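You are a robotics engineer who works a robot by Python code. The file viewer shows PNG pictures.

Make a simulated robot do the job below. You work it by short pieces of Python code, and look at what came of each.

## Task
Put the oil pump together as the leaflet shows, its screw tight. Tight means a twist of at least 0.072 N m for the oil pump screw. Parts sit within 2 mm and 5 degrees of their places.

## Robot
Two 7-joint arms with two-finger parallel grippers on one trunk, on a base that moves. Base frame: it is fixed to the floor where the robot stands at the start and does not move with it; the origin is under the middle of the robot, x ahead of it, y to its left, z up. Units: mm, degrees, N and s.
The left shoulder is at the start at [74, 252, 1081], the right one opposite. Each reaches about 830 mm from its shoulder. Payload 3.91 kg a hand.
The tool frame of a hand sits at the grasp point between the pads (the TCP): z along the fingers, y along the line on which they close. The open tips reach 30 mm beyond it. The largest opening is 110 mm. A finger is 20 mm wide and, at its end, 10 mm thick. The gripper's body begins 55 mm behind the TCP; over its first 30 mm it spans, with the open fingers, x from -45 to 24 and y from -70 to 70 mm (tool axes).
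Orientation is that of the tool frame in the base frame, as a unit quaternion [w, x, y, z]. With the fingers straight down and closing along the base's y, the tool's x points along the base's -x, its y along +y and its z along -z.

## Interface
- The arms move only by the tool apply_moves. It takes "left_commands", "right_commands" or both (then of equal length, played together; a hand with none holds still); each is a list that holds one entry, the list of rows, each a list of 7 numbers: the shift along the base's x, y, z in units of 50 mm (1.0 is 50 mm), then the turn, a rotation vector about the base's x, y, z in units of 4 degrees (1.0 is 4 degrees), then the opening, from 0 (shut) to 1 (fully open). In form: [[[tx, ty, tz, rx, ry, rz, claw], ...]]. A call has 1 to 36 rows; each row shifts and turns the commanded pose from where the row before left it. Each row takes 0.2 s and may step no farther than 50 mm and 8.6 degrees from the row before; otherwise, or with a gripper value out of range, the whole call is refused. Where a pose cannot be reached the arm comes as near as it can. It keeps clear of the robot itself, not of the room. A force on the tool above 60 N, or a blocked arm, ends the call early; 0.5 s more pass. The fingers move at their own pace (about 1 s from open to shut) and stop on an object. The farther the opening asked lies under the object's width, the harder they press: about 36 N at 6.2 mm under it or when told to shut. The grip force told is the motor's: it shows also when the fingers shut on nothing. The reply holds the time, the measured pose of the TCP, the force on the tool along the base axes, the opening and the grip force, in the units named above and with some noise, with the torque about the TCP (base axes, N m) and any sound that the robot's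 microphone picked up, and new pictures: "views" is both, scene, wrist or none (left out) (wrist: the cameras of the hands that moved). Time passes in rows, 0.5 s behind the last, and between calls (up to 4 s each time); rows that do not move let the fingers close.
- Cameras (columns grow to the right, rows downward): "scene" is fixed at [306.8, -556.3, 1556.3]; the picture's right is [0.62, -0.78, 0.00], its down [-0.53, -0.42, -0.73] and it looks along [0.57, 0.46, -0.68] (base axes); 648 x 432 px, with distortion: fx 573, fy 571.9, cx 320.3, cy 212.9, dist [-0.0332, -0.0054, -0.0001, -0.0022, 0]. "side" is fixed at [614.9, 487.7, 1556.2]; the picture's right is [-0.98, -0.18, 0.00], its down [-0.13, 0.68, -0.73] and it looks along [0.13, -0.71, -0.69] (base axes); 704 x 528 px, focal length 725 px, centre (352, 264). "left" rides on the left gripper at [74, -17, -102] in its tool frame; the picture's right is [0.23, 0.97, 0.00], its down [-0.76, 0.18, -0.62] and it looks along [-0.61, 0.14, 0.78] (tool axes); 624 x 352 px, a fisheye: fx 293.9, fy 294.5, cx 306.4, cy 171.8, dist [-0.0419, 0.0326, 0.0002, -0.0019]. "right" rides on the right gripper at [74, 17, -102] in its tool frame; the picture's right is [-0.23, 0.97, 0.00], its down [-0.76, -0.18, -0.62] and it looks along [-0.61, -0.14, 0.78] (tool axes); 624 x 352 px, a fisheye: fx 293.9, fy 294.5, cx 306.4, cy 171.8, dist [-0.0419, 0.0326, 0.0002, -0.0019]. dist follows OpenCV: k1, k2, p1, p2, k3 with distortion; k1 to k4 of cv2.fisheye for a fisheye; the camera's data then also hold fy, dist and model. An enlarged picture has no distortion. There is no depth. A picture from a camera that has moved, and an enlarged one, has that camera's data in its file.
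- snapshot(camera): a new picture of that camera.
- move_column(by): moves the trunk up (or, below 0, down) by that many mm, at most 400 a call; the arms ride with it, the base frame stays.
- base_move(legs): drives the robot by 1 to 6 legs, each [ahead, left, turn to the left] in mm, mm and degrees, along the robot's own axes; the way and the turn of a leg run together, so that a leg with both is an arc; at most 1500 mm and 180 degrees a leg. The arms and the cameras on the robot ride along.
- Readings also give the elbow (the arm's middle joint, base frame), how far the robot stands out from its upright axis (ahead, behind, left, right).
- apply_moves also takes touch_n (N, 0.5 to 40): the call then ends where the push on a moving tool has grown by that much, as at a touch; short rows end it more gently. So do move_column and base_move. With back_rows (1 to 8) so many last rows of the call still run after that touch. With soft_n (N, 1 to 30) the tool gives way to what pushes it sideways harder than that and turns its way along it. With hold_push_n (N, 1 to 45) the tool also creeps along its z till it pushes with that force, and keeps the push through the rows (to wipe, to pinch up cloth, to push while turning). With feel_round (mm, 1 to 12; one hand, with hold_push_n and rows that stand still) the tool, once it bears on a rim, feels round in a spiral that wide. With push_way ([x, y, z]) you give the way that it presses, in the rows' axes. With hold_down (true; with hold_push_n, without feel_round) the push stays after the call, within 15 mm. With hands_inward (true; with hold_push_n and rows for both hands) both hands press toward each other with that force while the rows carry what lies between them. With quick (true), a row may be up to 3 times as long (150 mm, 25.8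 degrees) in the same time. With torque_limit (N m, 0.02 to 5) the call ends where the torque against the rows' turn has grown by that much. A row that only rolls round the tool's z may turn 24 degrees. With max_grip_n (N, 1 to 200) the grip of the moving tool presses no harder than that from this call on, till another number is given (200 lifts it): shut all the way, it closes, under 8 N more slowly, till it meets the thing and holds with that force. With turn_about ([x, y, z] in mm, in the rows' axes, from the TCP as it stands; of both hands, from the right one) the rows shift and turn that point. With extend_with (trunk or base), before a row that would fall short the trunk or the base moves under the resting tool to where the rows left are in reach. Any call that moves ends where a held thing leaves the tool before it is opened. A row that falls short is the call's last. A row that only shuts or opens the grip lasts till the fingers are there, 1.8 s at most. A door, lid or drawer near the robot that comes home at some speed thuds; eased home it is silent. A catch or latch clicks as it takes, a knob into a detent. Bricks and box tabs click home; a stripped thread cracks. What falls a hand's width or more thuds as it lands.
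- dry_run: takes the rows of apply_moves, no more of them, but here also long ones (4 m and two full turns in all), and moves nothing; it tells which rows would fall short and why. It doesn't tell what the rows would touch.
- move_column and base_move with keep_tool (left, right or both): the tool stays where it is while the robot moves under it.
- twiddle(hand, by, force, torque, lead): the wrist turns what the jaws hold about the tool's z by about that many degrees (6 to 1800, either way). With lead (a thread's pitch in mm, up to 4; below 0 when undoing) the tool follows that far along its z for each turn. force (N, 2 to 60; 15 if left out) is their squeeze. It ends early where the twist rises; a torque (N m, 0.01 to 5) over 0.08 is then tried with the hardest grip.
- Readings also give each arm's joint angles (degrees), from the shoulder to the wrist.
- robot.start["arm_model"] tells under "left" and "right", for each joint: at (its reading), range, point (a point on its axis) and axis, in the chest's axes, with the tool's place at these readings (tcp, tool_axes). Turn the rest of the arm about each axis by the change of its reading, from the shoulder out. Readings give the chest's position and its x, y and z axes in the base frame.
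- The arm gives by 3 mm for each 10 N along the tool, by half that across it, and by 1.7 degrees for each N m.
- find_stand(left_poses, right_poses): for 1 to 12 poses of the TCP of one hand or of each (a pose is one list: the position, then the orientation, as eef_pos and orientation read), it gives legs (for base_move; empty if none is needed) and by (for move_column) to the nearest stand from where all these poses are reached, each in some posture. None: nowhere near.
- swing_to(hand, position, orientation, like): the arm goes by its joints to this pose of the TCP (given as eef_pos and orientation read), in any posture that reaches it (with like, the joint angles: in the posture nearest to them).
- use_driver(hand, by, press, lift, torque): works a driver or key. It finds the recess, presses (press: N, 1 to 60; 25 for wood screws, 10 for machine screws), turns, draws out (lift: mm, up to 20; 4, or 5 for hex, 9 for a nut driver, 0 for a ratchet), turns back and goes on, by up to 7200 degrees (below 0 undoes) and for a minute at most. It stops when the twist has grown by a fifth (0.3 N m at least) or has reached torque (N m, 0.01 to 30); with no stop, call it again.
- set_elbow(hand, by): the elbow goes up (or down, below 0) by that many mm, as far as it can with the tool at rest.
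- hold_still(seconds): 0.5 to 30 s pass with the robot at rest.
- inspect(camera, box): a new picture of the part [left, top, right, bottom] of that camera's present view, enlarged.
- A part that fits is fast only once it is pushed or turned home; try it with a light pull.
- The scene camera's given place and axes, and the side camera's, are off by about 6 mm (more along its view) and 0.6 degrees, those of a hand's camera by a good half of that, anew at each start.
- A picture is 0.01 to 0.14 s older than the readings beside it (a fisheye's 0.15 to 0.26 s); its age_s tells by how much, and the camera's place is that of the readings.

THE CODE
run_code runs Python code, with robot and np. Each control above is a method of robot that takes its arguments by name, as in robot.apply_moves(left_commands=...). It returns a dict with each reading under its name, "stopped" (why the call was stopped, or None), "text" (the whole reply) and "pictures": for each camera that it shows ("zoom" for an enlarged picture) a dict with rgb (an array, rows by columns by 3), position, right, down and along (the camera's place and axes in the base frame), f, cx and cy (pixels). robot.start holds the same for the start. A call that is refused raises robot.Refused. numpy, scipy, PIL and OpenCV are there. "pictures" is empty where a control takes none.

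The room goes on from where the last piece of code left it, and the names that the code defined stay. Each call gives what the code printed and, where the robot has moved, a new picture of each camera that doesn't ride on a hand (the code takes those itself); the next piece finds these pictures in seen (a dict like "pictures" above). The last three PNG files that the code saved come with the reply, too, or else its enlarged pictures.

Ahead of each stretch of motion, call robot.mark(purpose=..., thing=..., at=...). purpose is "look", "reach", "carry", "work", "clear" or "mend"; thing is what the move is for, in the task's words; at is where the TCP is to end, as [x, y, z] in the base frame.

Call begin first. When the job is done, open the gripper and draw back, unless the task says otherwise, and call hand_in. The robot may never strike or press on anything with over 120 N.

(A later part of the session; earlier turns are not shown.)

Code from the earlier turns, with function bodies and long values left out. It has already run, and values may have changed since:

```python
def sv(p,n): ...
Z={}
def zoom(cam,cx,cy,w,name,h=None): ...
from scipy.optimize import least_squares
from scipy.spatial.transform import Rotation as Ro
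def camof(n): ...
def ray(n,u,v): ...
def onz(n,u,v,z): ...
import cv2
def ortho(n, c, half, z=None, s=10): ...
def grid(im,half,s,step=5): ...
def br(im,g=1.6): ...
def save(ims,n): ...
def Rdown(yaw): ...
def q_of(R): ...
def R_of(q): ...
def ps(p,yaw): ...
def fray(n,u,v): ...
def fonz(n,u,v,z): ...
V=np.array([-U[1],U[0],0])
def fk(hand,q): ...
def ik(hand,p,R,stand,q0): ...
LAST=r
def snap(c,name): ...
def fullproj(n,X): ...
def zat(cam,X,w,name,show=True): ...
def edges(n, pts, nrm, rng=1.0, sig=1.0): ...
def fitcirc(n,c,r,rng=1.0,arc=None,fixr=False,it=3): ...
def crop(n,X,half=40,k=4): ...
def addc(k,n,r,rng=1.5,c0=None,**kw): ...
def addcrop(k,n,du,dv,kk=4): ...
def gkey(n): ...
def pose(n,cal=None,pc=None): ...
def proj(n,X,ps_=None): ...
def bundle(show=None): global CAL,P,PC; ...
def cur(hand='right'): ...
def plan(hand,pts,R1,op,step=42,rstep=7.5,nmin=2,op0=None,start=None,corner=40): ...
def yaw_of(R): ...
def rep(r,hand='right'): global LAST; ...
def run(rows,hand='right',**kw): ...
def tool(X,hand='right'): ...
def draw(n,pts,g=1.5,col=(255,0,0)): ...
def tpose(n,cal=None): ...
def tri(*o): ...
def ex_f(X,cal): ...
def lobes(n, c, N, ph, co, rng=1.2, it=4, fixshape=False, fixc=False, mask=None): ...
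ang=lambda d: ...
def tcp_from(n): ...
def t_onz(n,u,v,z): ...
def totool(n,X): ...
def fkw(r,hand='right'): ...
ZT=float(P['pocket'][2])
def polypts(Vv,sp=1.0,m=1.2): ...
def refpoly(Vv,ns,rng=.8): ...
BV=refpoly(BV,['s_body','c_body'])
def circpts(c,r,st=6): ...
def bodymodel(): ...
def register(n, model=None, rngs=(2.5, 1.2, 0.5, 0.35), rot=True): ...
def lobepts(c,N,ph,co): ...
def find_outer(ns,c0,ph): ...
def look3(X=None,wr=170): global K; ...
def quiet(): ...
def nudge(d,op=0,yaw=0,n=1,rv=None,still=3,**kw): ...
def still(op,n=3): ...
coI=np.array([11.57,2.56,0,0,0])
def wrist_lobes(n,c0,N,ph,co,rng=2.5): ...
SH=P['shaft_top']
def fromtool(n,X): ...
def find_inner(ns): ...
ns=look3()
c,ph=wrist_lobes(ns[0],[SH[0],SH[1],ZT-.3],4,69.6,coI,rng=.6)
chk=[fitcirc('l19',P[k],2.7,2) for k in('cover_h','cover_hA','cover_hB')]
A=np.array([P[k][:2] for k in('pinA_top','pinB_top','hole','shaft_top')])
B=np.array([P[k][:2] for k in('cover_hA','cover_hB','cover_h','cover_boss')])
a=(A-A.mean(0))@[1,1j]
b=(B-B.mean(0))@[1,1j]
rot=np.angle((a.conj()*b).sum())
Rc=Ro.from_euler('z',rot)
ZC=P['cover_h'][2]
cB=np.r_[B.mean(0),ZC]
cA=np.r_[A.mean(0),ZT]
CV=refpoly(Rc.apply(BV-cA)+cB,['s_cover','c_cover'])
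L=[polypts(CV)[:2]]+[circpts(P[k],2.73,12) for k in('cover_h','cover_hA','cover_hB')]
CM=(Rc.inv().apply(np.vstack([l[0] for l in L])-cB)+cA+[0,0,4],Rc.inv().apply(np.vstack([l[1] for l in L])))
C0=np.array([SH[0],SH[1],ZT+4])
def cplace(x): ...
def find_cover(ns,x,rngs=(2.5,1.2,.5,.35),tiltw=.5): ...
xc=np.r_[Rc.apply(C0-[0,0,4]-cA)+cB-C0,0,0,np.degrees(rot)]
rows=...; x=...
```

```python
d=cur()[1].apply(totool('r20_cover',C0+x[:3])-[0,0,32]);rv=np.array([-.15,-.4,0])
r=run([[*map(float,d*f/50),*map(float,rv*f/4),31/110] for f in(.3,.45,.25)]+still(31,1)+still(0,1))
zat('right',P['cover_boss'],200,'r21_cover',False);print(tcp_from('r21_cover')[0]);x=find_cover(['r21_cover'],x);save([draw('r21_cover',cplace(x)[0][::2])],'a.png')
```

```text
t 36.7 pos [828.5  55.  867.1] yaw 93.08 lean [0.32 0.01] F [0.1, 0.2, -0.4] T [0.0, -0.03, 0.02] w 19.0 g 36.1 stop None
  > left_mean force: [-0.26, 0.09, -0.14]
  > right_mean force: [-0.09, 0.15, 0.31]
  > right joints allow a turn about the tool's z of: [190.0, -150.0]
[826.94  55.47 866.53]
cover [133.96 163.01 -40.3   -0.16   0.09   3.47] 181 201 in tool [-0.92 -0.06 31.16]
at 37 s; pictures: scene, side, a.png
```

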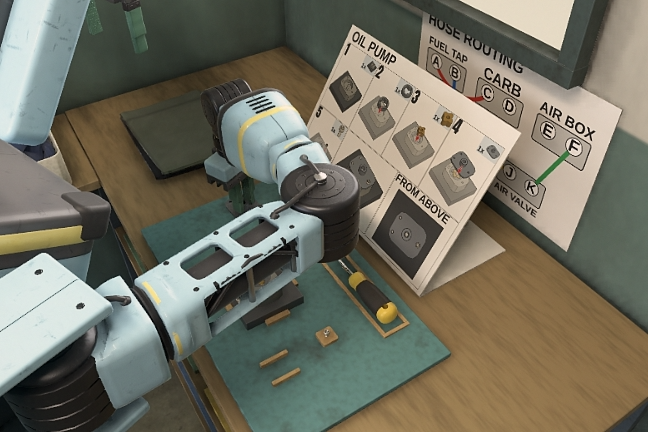

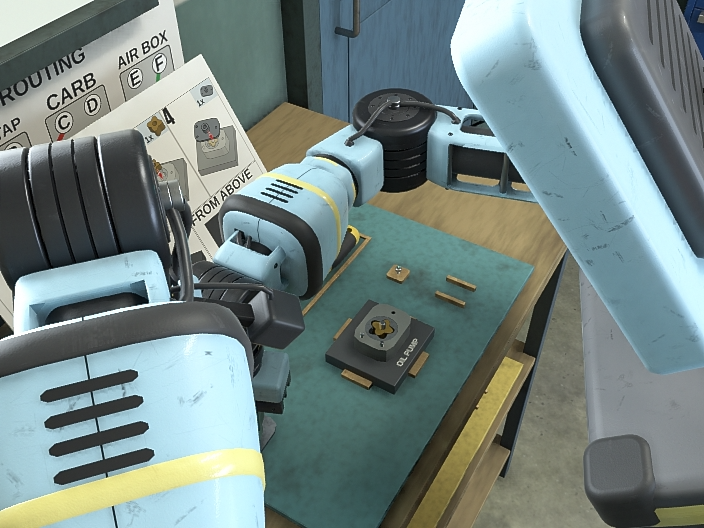

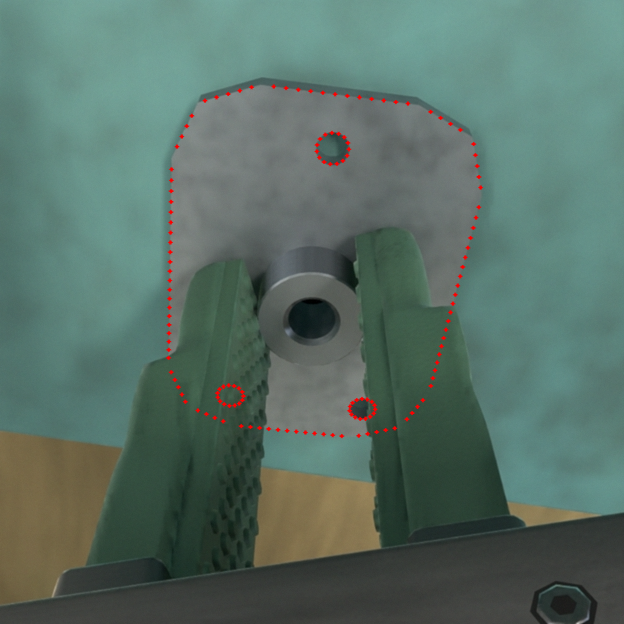

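```python
HT=totool('r21_cover',C0+x[:3]);R1=Ro.from_euler('z',-3.45,degrees=True)*cur()[1];tg=C0+[0,0,12.5]-R1.apply(HT)
p0=tcp_from('r21_cover')[0]+(xc[:3]-x[:3])*.5
rows=plan('right',[p0+[0,0,85],[tg[0],tg[1],p0[2]+85],tg],R1,0,start=(p0,cur()[1]),corner=45)+still(0)
print(len(rows),tg,robot.dry_run(right_commands=[rows])['text'])
robot.mark(purpose='carry',thing='cover',at=[float(tg[0]),float(tg[1]),float(tg[2]-12.5)])
r=run(rows)
K=30
def look(X=None,wr=200):
    global K;K+=1;X=P['pocket'] if X is None else X
    ns=[f'r{K}_body',f's{K}_body',f'c{K}_body']
    zat('right',X-8*V,wr,ns[0],False);zat('side',X+[0,0,5],90,ns[1],False);zat('scene',X+[0,0,5],75,ns[2],False);return ns
ns=look();x0=np.r_[0,0,12.5,0,0,0]
xw=find_cover(ns[:1],x0);xf=find_cover(ns[1:],xw);print(tcp_from(ns[0])[0])
for n,f,xx in zip(ns,'abc',(xw,xf,xf)): save([draw(n,cplace(xx)[0][::2],1.8)],f+'.png')
```

```text
14 [ 692.91 -107.51  919.34] every row is in reach
t 39.6 pos [ 695.3 -109.5  921.6] yaw 89.68 lean [ 0.16 -0.  ] F [-0.1, 0.3, -1.5] T [0.02, -0.03, 0.02] w 19.0 g 36.2 stop None
  > left_mean force: [0.09, -0.14, 0.28]
  > right_mean force: [-0.52, -0.2, -1.26]
  > right joints allow a turn about the tool's z of: [180.0, -160.0]
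cover [ 1.63 -1.74 15.39 -0.37  0.11  0.38] 167 188 in tool [-0.89  0.03 31.14]
cover [ 1.97 -0.28 14.48 -0.01  0.31  0.32] 369 422 in tool 
[ 694.64 -109.18  922.21]
at 40 s; pictures: scene, side, a.png, b.png, c.png
```

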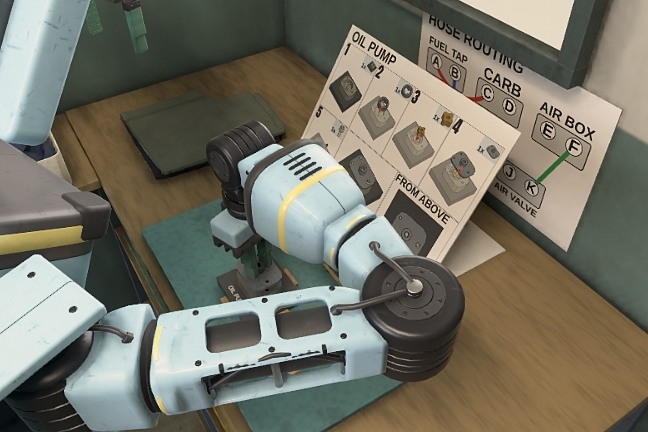

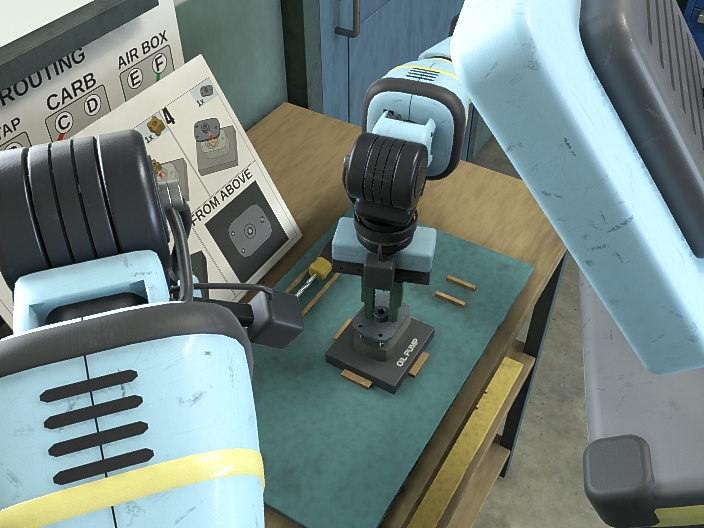

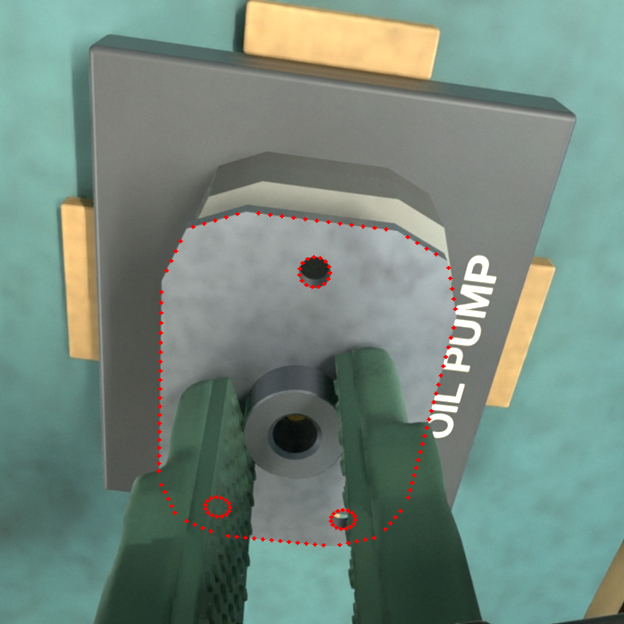

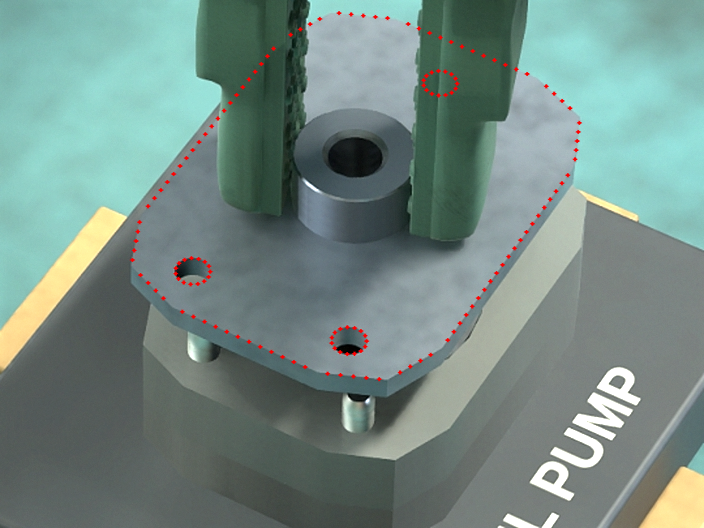

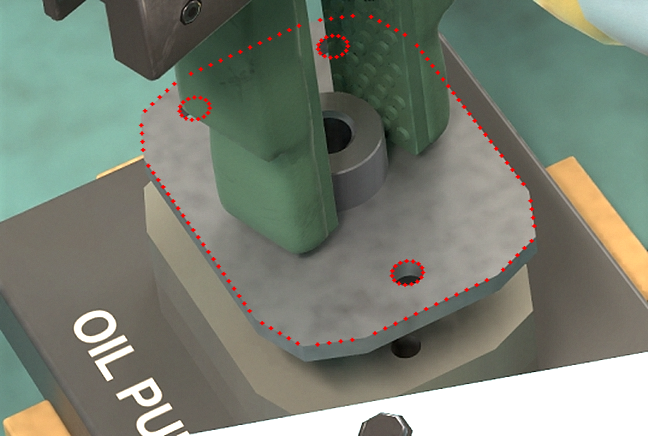

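```python
r=nudge([-1.97,.28,-5.0],yaw=-.3,n=2);ns=look();xf=find_cover(ns[1:],[0,0,9.5,0,0,0],rngs=(1.5,.8,.5,.35));save([draw(ns[1],cplace(xf)[0][::2],1.8)],'a.png')
```

```text
t 40.7 pos [ 692.6 -109.1  917.8] yaw 89.03 lean [ 0.32 -0.  ] F [0.7, 0.9, -0.5] T [0.02, -0.01, 0.0] w 19.0 g 35.9 stop None
  > left_mean force: [0.3, 0.03, -0.11]
  > right_mean force: [-0.22, -0.2, -1.16]
  > right joints allow a turn about the tool's z of: [180.0, -160.0]
cover [-1.35  0.01  9.56 -0.03  0.26 -0.21] 373 422 in tool
at 41 s; pictures: scene, side, a.png
```

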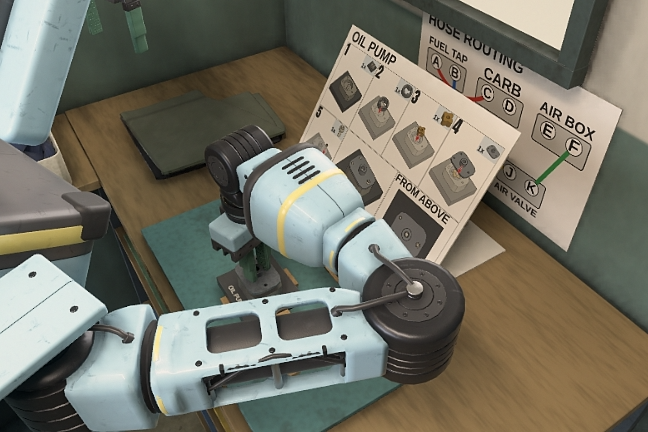

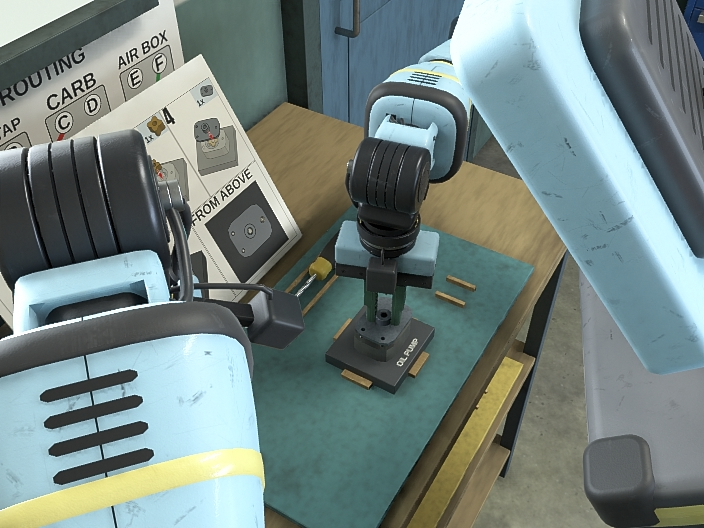

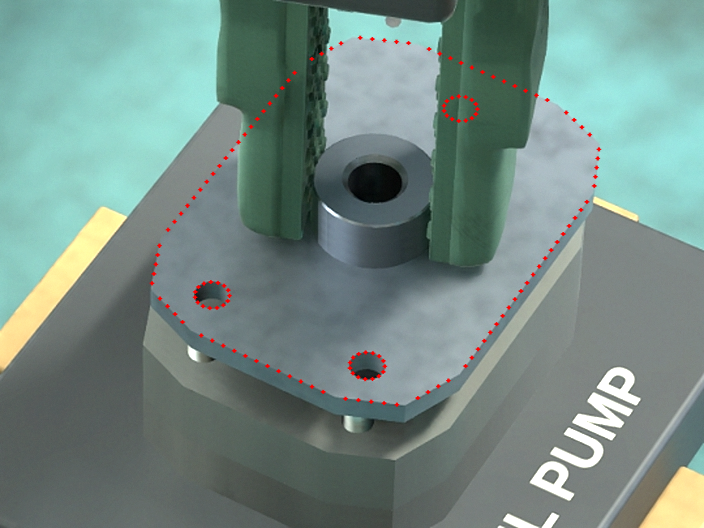

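```python
rows=[[1.3/50,0,-.3/50,0,0,.1/4,0],[0,0,-.7/50,0,0,0,0]]+[[0,0,-1.2/50,0,0,0,0]]*9+still(0,2)
r=run(rows,touch_n=7);ns=look();xf=find_cover(ns[1:],[0,0,max(0,9.56+r['right_eef_pos'][2]-917.8),0,0,0],rngs=(1.5,.8,.5,.35));save([draw(ns[1],cplace(xf)[0][::2],1.8)],'a.png');save([draw(ns[2],cplace(xf)[0][::2],1.8)],'b.png')
```

```text
t 43.5 pos [ 692.9 -108.2  907.6] yaw 89.19 lean [ 0.24 -0.08] F [0.7, -3.0, 0.2] T [-0.05, -0.04, -0.02] w 18.9 g 35.8 stop stopped in row 11 (right hand): the force on the tool changed by as much as was asked; the commanded pose now lies on the row's line, as far along as the tool got
  > right joints allow a turn about the tool's z of: [180.0, -160.0]
  > stopped in row 11 (right hand): the force on the tool changed by as much as was asked; the commanded pose now lies on the row's line, as far along as the tool got
cover [-0.24  0.49  0.16 -0.02  0.17  0.26] 346 404 in tool
at 43 s; pictures: scene, side, a.png, b.png
```

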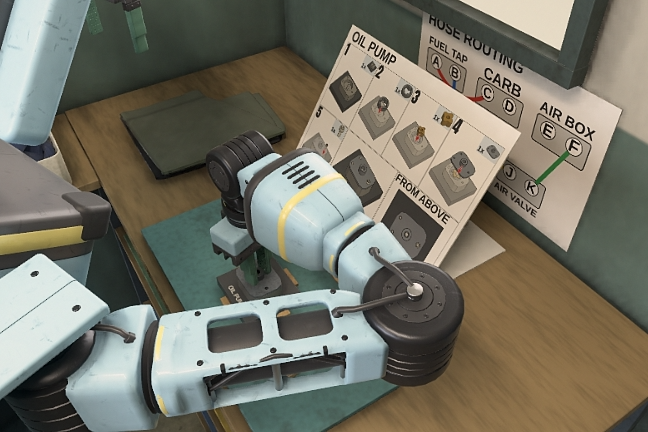

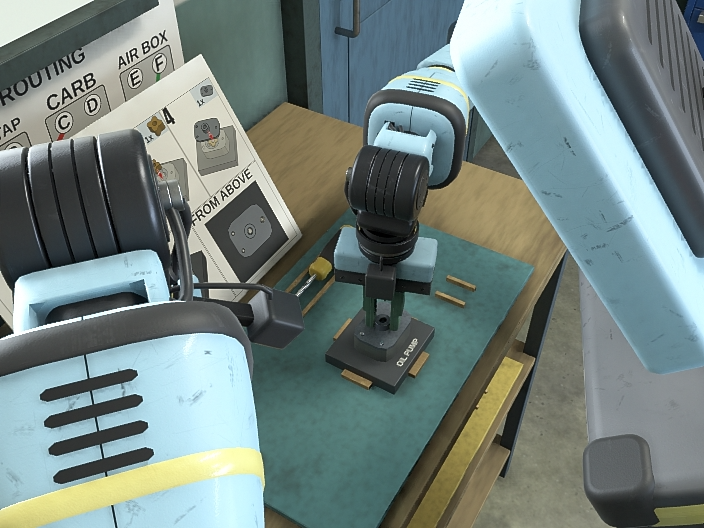

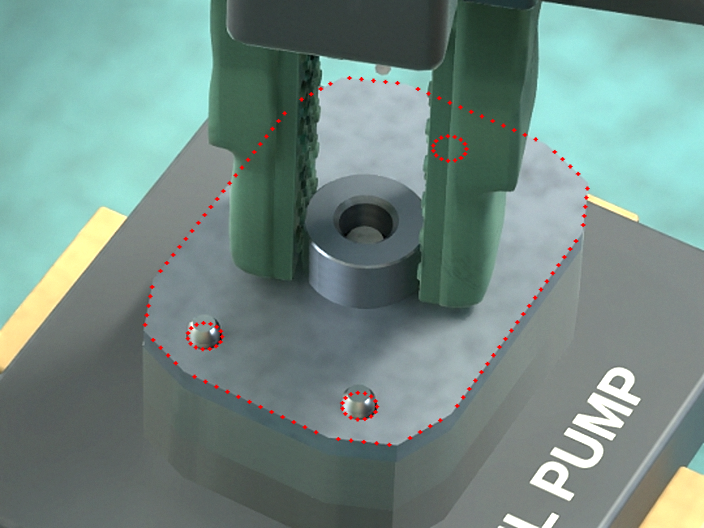

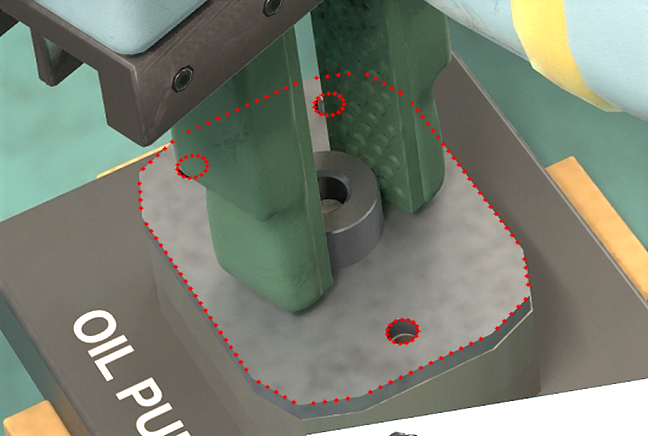

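```python
def shift(na,nb,box):
    a=cv2.cvtColor(Z[na]['rgb'],cv2.COLOR_RGB2GRAY).astype(np.float32)[box[1]:box[3],box[0]:box[2]];b=cv2.cvtColor(Z[nb]['rgb'],cv2.COLOR_RGB2GRAY).astype(np.float32)[box[1]:box[3],box[0]:box[2]]
    return cv2.findTransformECC(a,b,np.eye(2,3,dtype=np.float32),cv2.MOTION_TRANSLATION)[1][:,2]
print('base shift px',shift('s5_body',ns[1],(500,360,660,520)))
robot.mark(purpose='work',thing='cover',at=[float(a) for a in cur()[0]+[.2,-.5,0]])
r=nudge([.2,-.85,-1.5]);ns=look();xf=find_cover(ns[1:],xf,rngs=(.8,.5,.35));print('base shift px',shift('s5_body',ns[1],(500,360,660,520)))
zat('right',P['hole']+[0,0,4],70,'r_hole');zat('side',P['screw'],60,'s_scr2')
```

```text
base shift px [0.04 0.26]
t 44.3 pos [ 692.8 -108.3  907.6] yaw 89.19 lean [ 0.32 -0.  ] F [2.5, 0.3, 3.0] T [-0.02, 0.02, -0.04] w 18.9 g 36.4 stop None
  > left_mean force: [-0.03, -0.16, 0.09]
  > right_mean force: [1.74, 0.69, 2.45]
  > right joints allow a turn about the tool's z of: [180.0, -160.0]
cover [-0.37  0.35  0.16  0.    0.17  0.27] 338 403 in tool 
base shift px [0.13 0.25]
at 44 s; pictures: scene, side, r_hole.png, s_scr2.png
```

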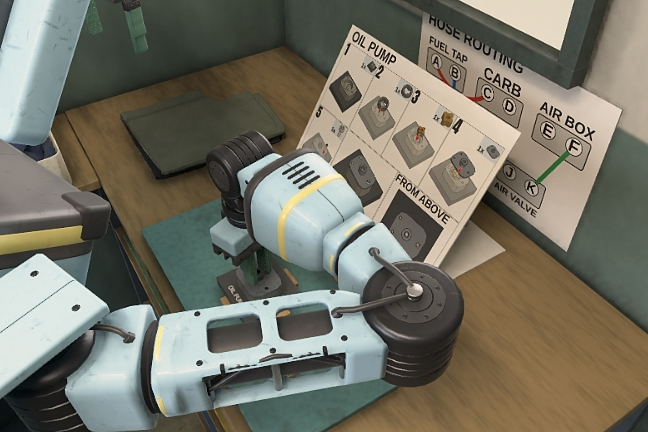

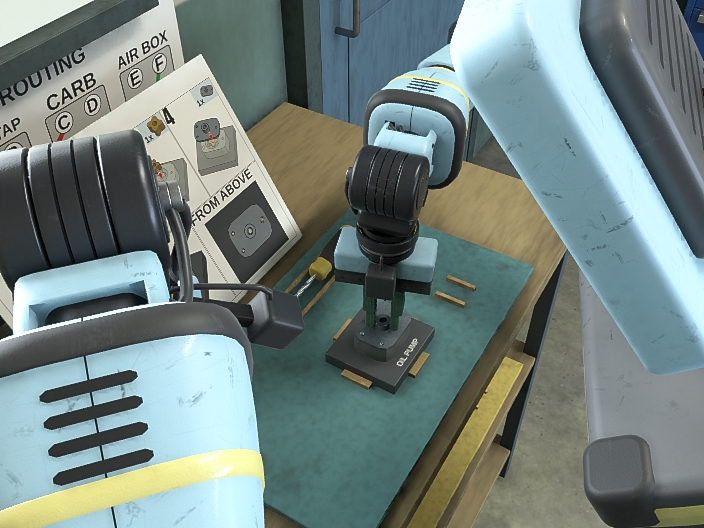

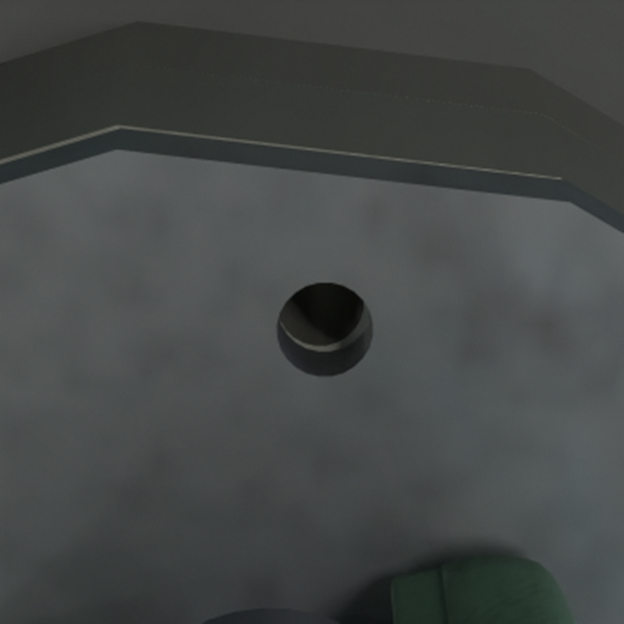

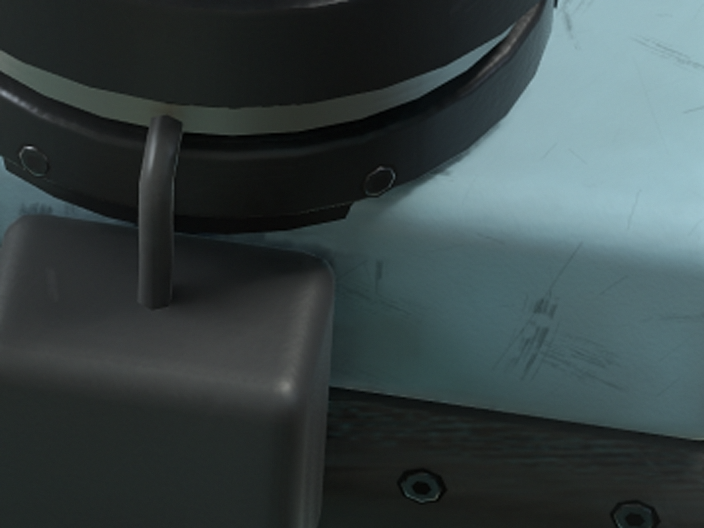

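```python
robot.mark(purpose='clear',thing='cover',at=[float(a) for a in cur()[0]+[0,0,30]])
p0=C0+xf[:3]-cur()[1].apply(HT)+[-.3,-.1,-1];o=P['screw'];tg=o+[0,0,38]
rows=plan('right',[p0+[0,0,38],[o[0],o[1],p0[2]+38],tg],Rdown(103),22,start=(p0,cur()[1]),corner=25,step=35)+still(22)
for rw in rows[:3]: rw[6]=27/110
print(len(rows),tg,robot.dry_run(right_commands=[rows])['text'])
r=run(still(27,1))
robot.mark(purpose='reach',thing='oil pump screw',at=[float(o[0]),float(o[1]),float(o[2]+26)])
r=run(rows);zat('right',o,70,'r40');zat('side',o+[0,0,3],60,'s40');print(tcp_from('r40')[0]);zat('side',P['pocket']+[0,0,5],90,'s40b')
xs=find_cover(['s40b'],xf,rngs=(.5,.35),tiltw=20)
```

```text
13 [ 690.9  -241.8   885.02] every row is in reach
t 45.3 pos [ 692.8 -108.3  907.5] yaw 89.19 lean [ 0.32 -0.  ] F [0.6, 0.0, 0.3] T [0.01, -0.02, 0.02] w 26.8 g 0.1 stop None
  > left_mean force: [0.2, -0.26, 0.13]
  > right_mean force: [0.35, -0.39, -0.11]
  > right joints allow a turn about the tool's z of: [180.0, -160.0]
t 48.0 pos [ 693.2 -244.3  885.1] yaw 103.24 lean [-0.32 -0.04] F [0.3, 0.4, -0.4] T [0.0, -0.04, 0.0] w 21.7 g 0.0 stop None
  > left_mean force: [0.1, -0.05, 0.01]
  > right_mean force: [0.09, -0.03, -0.32]
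  > right joints allow a turn about the tool's z of: [210.0, -120.0]
[ 692.82 -243.34  883.35]
cover [-0.39  0.55  0.47  0.    0.    0.34] 240 277 in tool
at 48 s; pictures: scene, side, r40.png, s40.png, s40b.png
```

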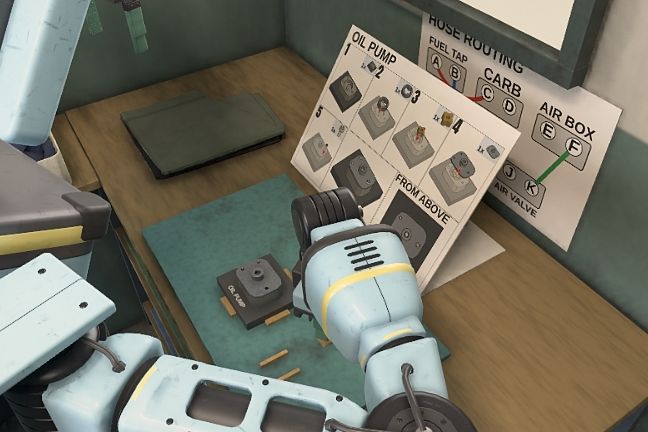

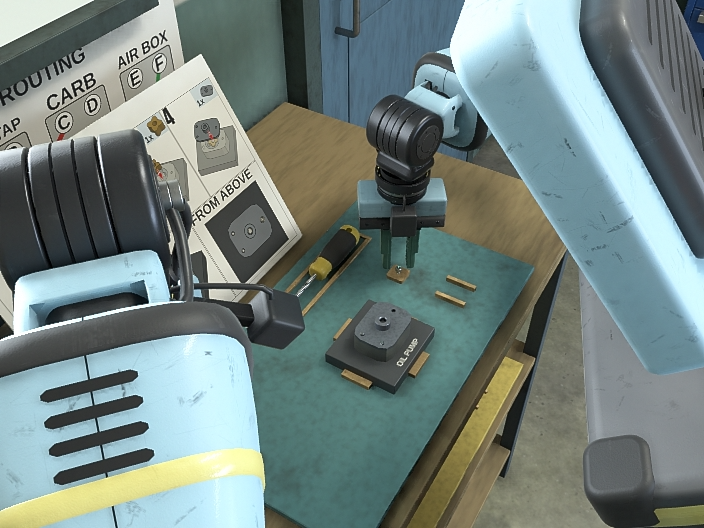

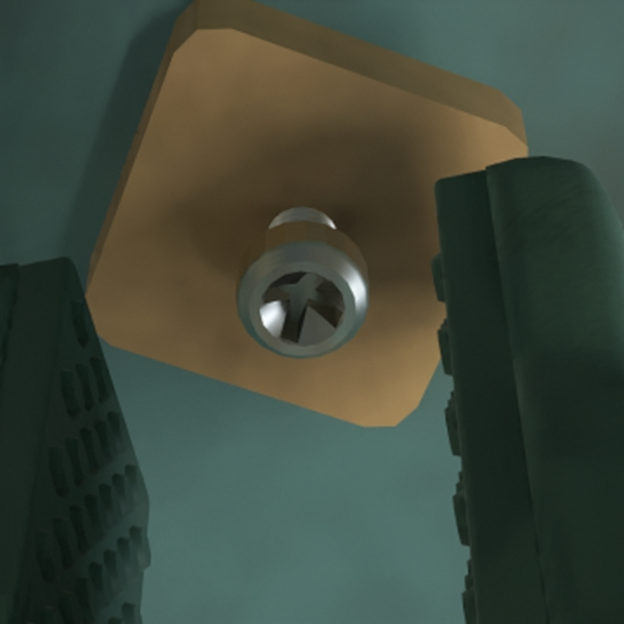

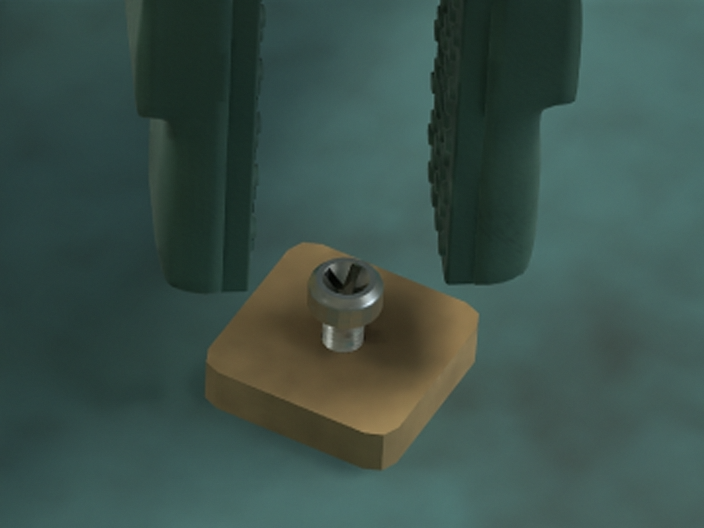

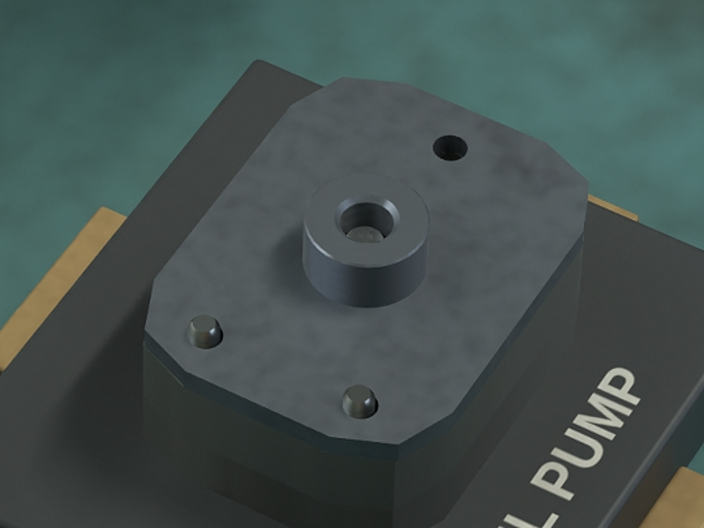

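```python
R=cur()[1];w=LAST['right_width'];S0=onz('s40',346.5,277,P['screw'][2]);print(S0,P['screw'])
def res(p):
    return np.r_[proj('s40',p+R.apply([-9.72,-(w/2+1.06),30]))-[248,291],proj('s40',p+R.apply([-9.72,(w/2+1.06),30]))-[449,284],proj('r40',R.inv().apply(S0-p),tpose('r40'))-[301,309]]
s=least_squares(res,cur()[0]);TP=s.x;print(TP,s.fun,R.inv().apply(S0-TP))
zat('scene',P['pocket']+[0,0,5],75,'c40b',False);XC=find_cover(['s40b','c40b'],xf,rngs=(.5,.35))
H0=P['hole']+[0,0,4.1]
ob=[(n,*proj(n,fitcirc(n,H0,2.73,.8)[0])) for n in('s40b','c40b')];HC,e=tri(*ob);print(HC,e,HC-P['hole'])
def screwpts(c,L=12): return np.vstack([circpts(c,3.4,15)[0],circpts(c-[0,0,1.3],4.55,15)[0],circpts(c-[0,0,4.1],4.55,15)[0],circpts(c-[0,0,L],2.5,20)[0]])
Z['r40']['position']=Z['r40']['position']+TP-tcp_from('r40')[0]
save([draw('s40',screwpts(S0,9.7))],'a.png');save([draw('r40',screwpts(S0,9.7))],'b.png');save([draw('r2_screw',screwpts(P['screw'],9.7),1.2)],'c.png')
```

```text
[ 690.79 -242.1   847.02] [ 690.9  -241.8   847.02]
[ 692.01 -242.9   883.72] [ 0.92 -0.12 -0.94  0.12 -0.02 -0.01] [-1.04  0.8  36.71]
cover [-0.35  0.27  0.14 -0.04  0.15  0.34] 458 530 in tool 
[ 683.   -133.02  875.84] [0.0, 0.0] [-0.2   0.28  4.17]
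at 48 s; pictures: a.png, b.png, c.png
```

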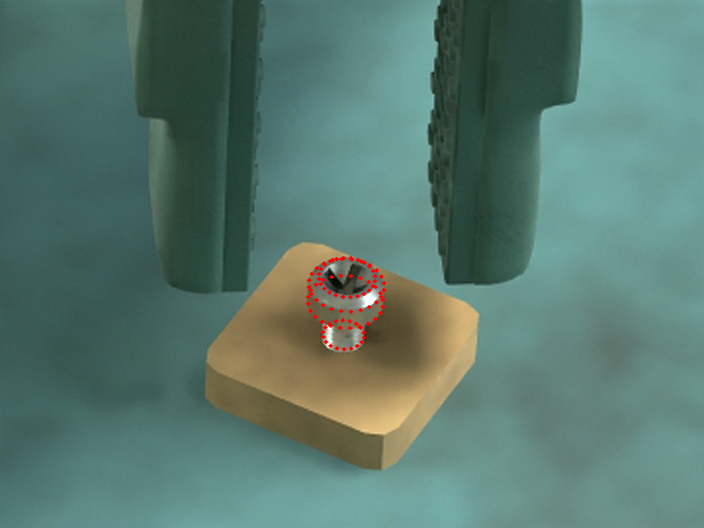

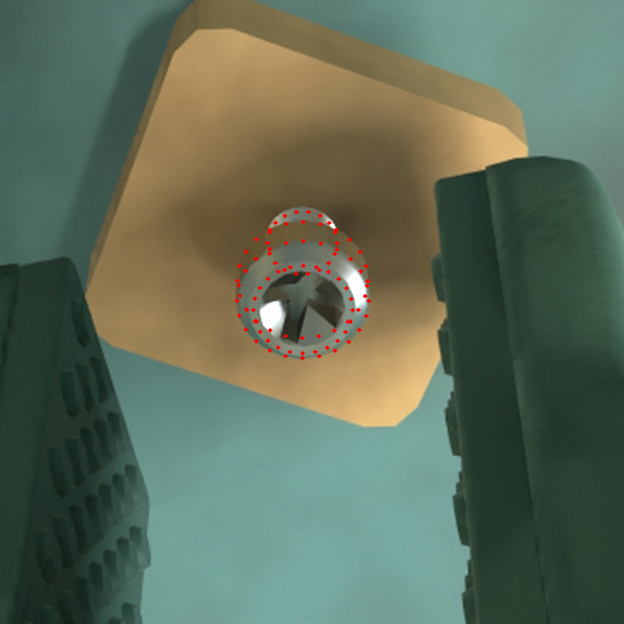

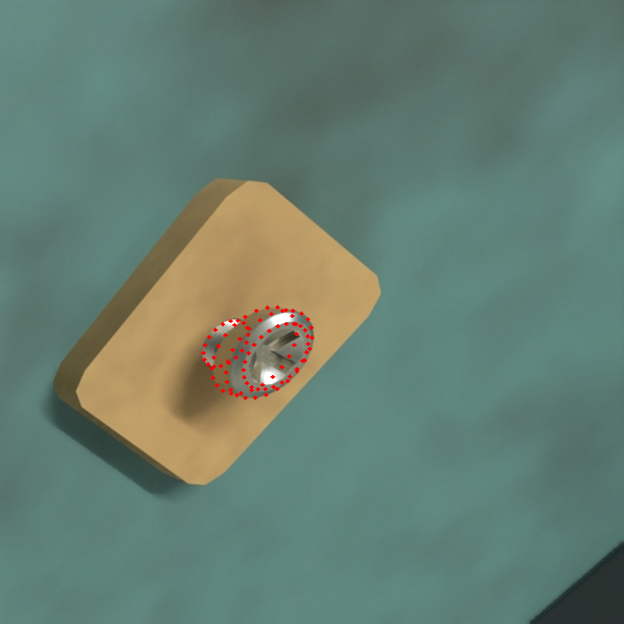

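```python
d=R.apply(R.inv().apply(S0-TP)-[0,0,25.3])
r=run([[*map(float,d*f/50),0,0,0,16/110] for f in(.3,.45,.25)]+still(16,3))
zat('right',S0,70,'r41');zat('side',S0+[0,0,3],60,'s41');print(tcp_from('r41')[0])
```

```text
t 49.3 pos [ 691.8 -241.6  874.2] yaw 103.24 lean [-0.32 -0.04] F [0.9, 0.1, 0.1] T [-0.01, 0.02, 0.0] w 16.0 g 0.0 stop None
  > left_mean force: [-0.13, -0.16, -0.1]
  > right_mean force: [0.22, -0.01, -0.23]
  > right joints allow a turn about the tool's z of: [210.0, -120.0]
[ 691.18 -244.52  873.87]
at 49 s; pictures: scene, side, r41.png, s41.png
```

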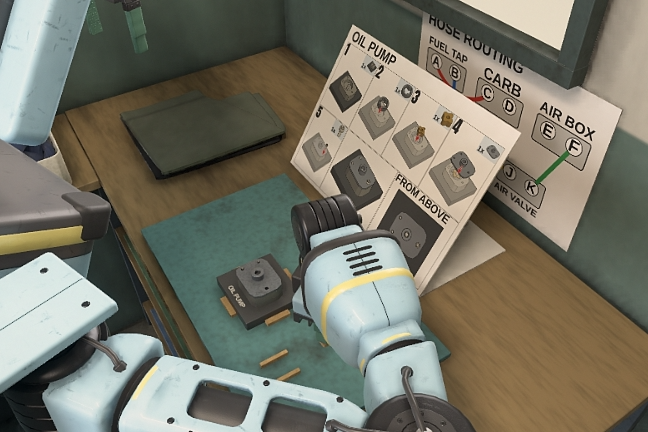

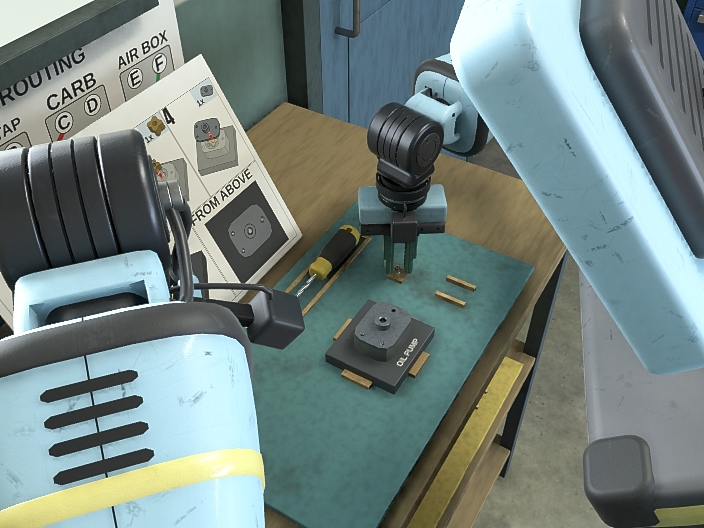

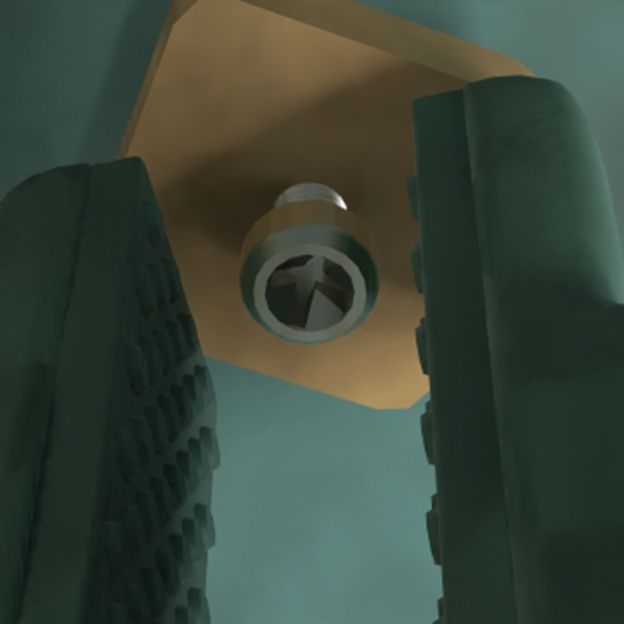

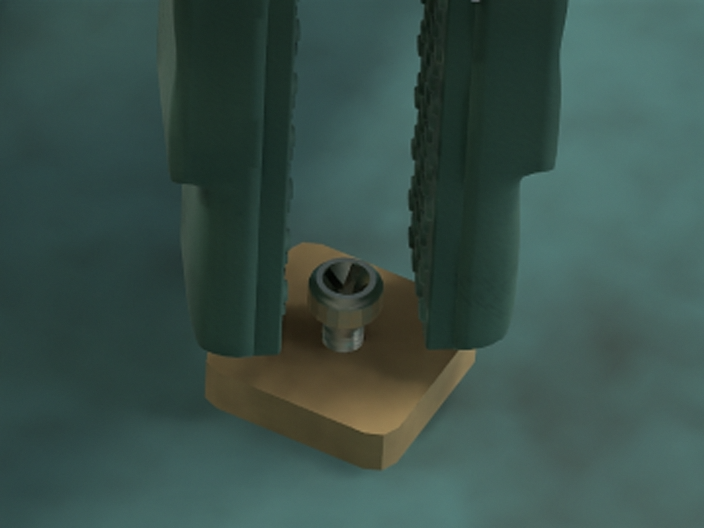

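```python
def tcp_fix(sn,a,b,rn,uv,S):
    R=cur()[1];w=LAST['right_width']
    s=least_squares(lambda p:np.r_[proj(sn,p+R.apply([-9.72,-(w/2+1.06),30]))-a,proj(sn,p+R.apply([-9.72,(w/2+1.06),30]))-b,proj(rn,R.inv().apply(S-p),tpose(rn))-uv],cur()[0])
    print('tcp',s.x,'res',s.fun,'screw in tool',R.inv().apply(S-s.x));return s.x
TP=tcp_fix('s41',[281,355],[427,350],'r41',[309,292],S0)
```

```text
tcp [ 690.83 -242.54  873.39] res [-2.27  0.07  2.22 -0.07 -0.02  0.02] screw in tool [-0.42 -0.21 26.38]
at 49 s; pictures: none, as the robot has not moved
```

```python
r=run([[0,.3/50,-1.1/50,0,0,0,16/110]]+still(16,1)+still(0,2))
zat('right',S0,70,'r42');zat('side',S0+[0,0,3],60,'s42');print(tcp_from('r42')[0])
```

```text
t 50.4 pos [ 693.  -242.   872.9] yaw 103.24 lean [-0.32 -0.04] F [-0.1, -0.4, -0.1] T [-0.01, 0.01, -0.02] w 7.9 g 36.2 stop None
  > left_mean force: [0.16, 0.02, -0.1]
  > right_mean force: [0.08, 0.07, 0.07]
  > right joints allow a turn about the tool's z of: [210.0, -120.0]
[ 692.46 -242.65  872.27]
at 50 s; pictures: scene, side, r42.png, s42.png
```

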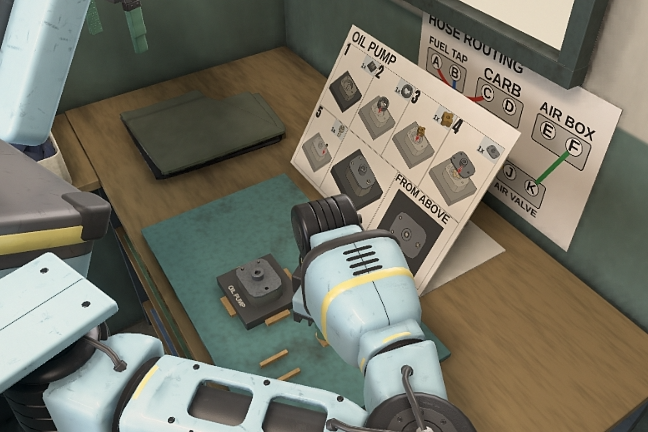

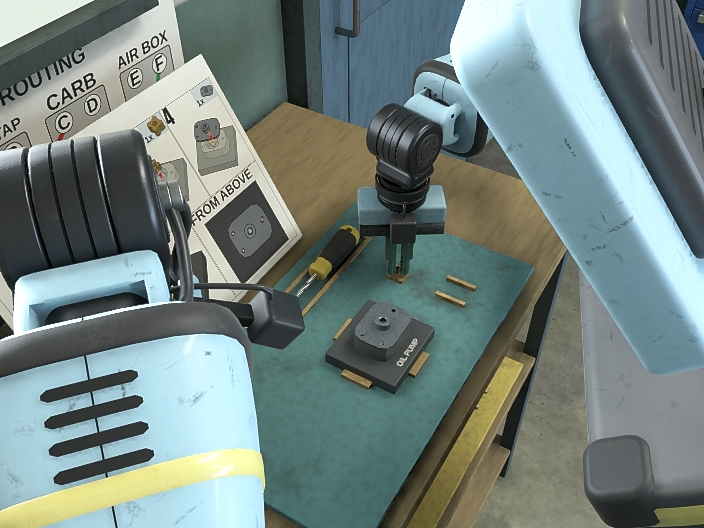

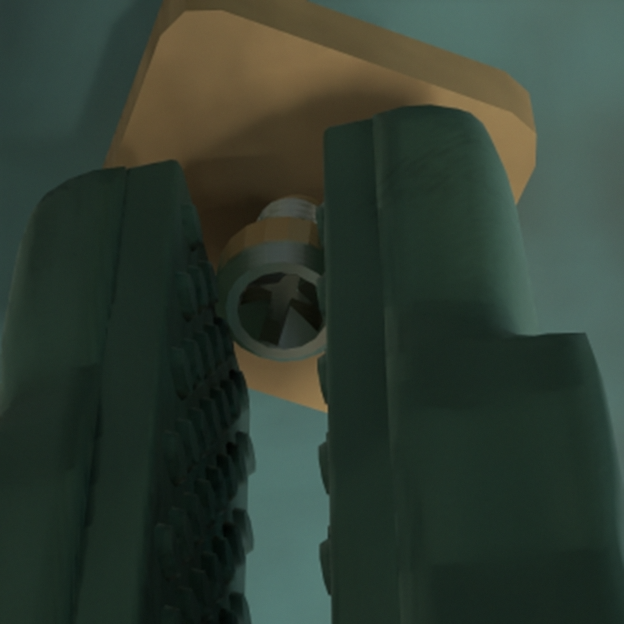

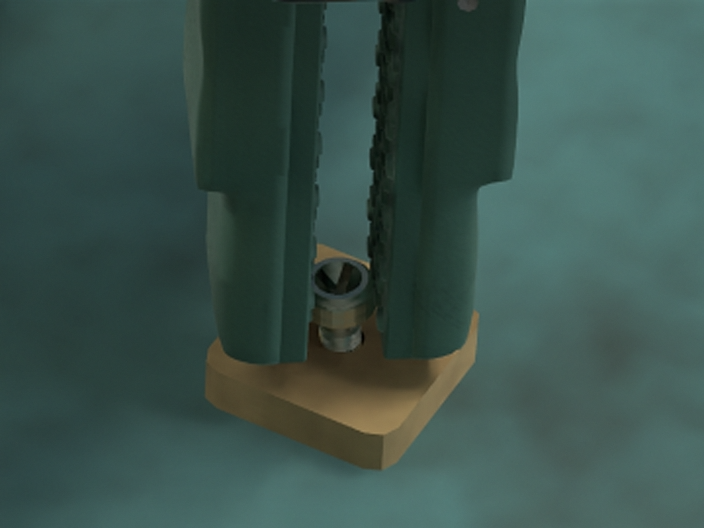

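```python
S1=onz('s42',340,277.5,S0[2]);TP=tcp_fix('s42',[306,362],[384,359],'r42',[282,310],S1);HT=cur()[1].inv().apply(S1-TP)
HX=np.array([683.13,-133.2,HC[2]]);R1=Rdown(103.2);tg=HX+[0,0,21]-R1.apply(HT)
rows=[[0,0,3/50,0,0,0,0],[0,0,7/50,0,0,0,0]]+plan('right',[TP+[0,0,72],[tg[0],tg[1],TP[2]+72],tg],R1,0,start=(TP+[0,0,10],cur()[1]),corner=35,step=35)+still(0)
robot.mark(purpose='carry',thing='oil pump screw',at=[float(tg[0]),float(tg[1]),float(tg[2]-9)])
r=run(rows);zat('right',HX+[0,0,10],70,'r43');zat('side',HX+[0,0,10],60,'s43');zat('scene',HX+[0,0,10],50,'c43');zat('right',HX+5*V,170,'r43w',False);print(tcp_from('r43')[0],tg)
```

```text
tcp [ 691.57 -241.89  872.49] res [-0.83  0.12  4.37  0.28  1.91 -0.12] screw in tool [-0.01 -0.13 25.48]
t 53.1 pos [ 681.2 -134.2  924.2] yaw 103.24 lean [0.16 0.02] F [0.5, -0.9, 0.4] T [0.01, 0.02, -0.01] w 7.9 g 35.9 stop None
  > left_mean force: [-0.09, 0.13, 0.05]
  > right_mean force: [0.06, 0.19, 0.0]
  > right joints allow a turn about the tool's z of: [190.0, -140.0]
[ 680.37 -133.28  924.02] [ 683.01 -133.24  922.31]
at 53 s; pictures: scene, side, r43.png, s43.png, c43.png
```

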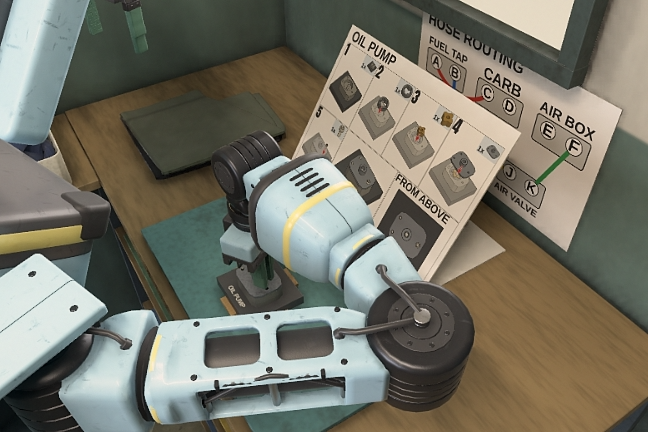

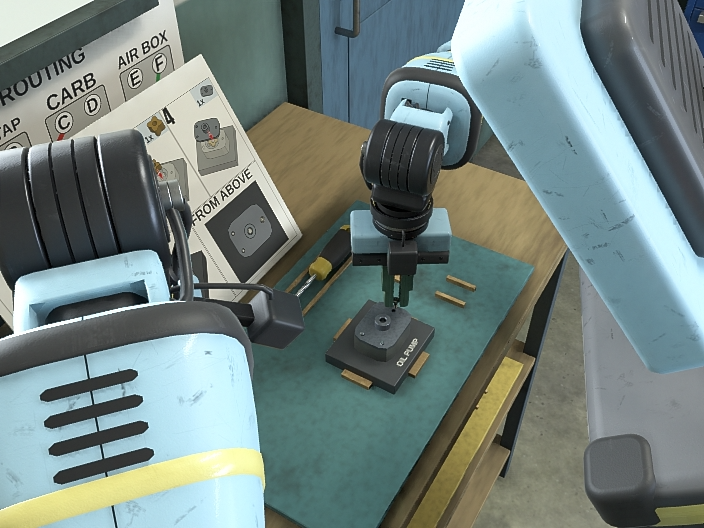

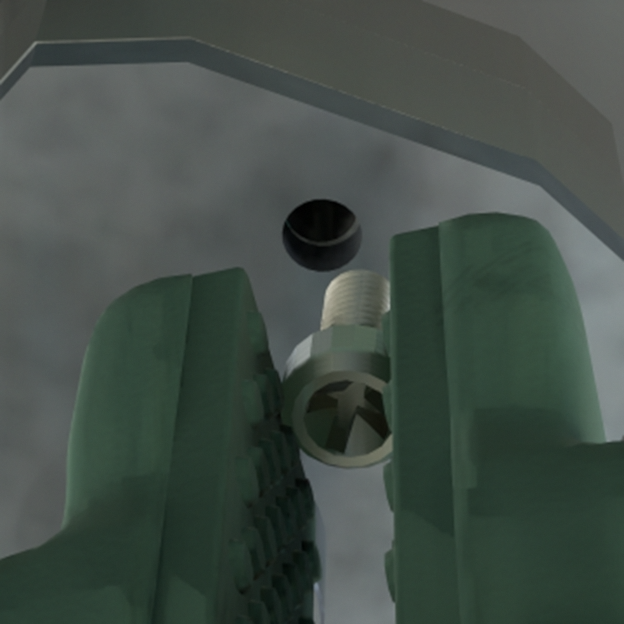

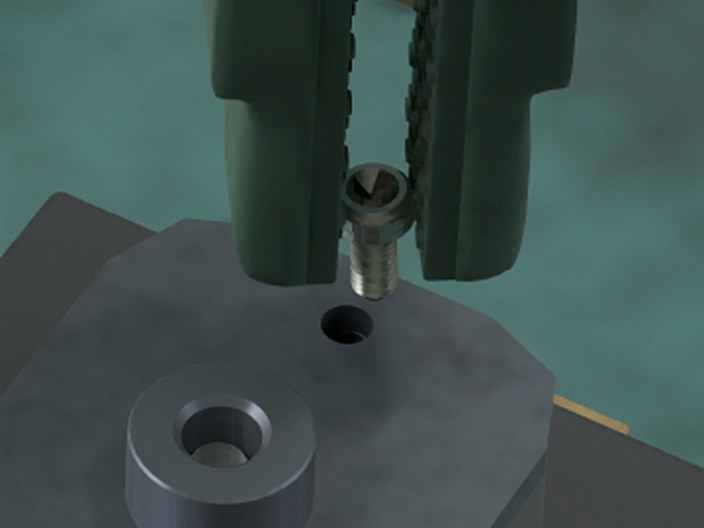

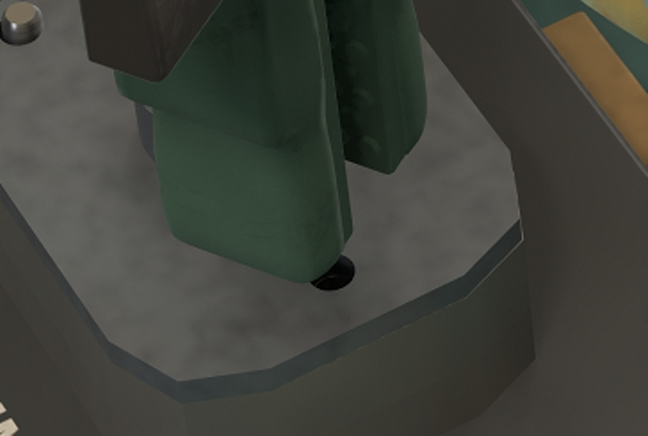

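```python
def regw(wide,others=()):
    out=register(wide,cplace(XC));print(wide,out)
    for n in others: pose(n);Z[n]['position']=Z[wide]['position'].copy();Z[n]['_R']=Z[wide]['_R'].copy()
    return fromtool(wide,[0,0,0])
TP=regw('r43w',['r43']);print(TP,fitcirc('r43',HC,2.73,.8)[0]-HC)
top,e=tri(('r43',350,417),('s43',376.5,185.5));tip,e2=tri(('r43',358,300),('s43',374,280));print(top-HX,e,tip-HX,e2,totool('r43',top),totool('r43',tip))
ST,SP=totool('r43',top),totool('r43',tip)
save([draw('r43',screwpts(top,top[2]-tip[2]))],'a.png');save([draw('s43',screwpts(top,top[2]-tip[2]))],'b.png')
```

```text
r43w (array([-0.19,  0.84, -2.47]), array([ 0.64, -0.22,  0.09]), 138, 294)
[ 680.45 -131.31  922.4 ] [-0.04 -0.03  0.  ]
[-2.5   0.84 23.16] [0.08, 0.08] [-2.87  0.74  8.23] [0.06, 0.06] [ 1.22  0.26 23.41] [ 1.35  0.78 38.33]
at 53 s; pictures: a.png, b.png
```

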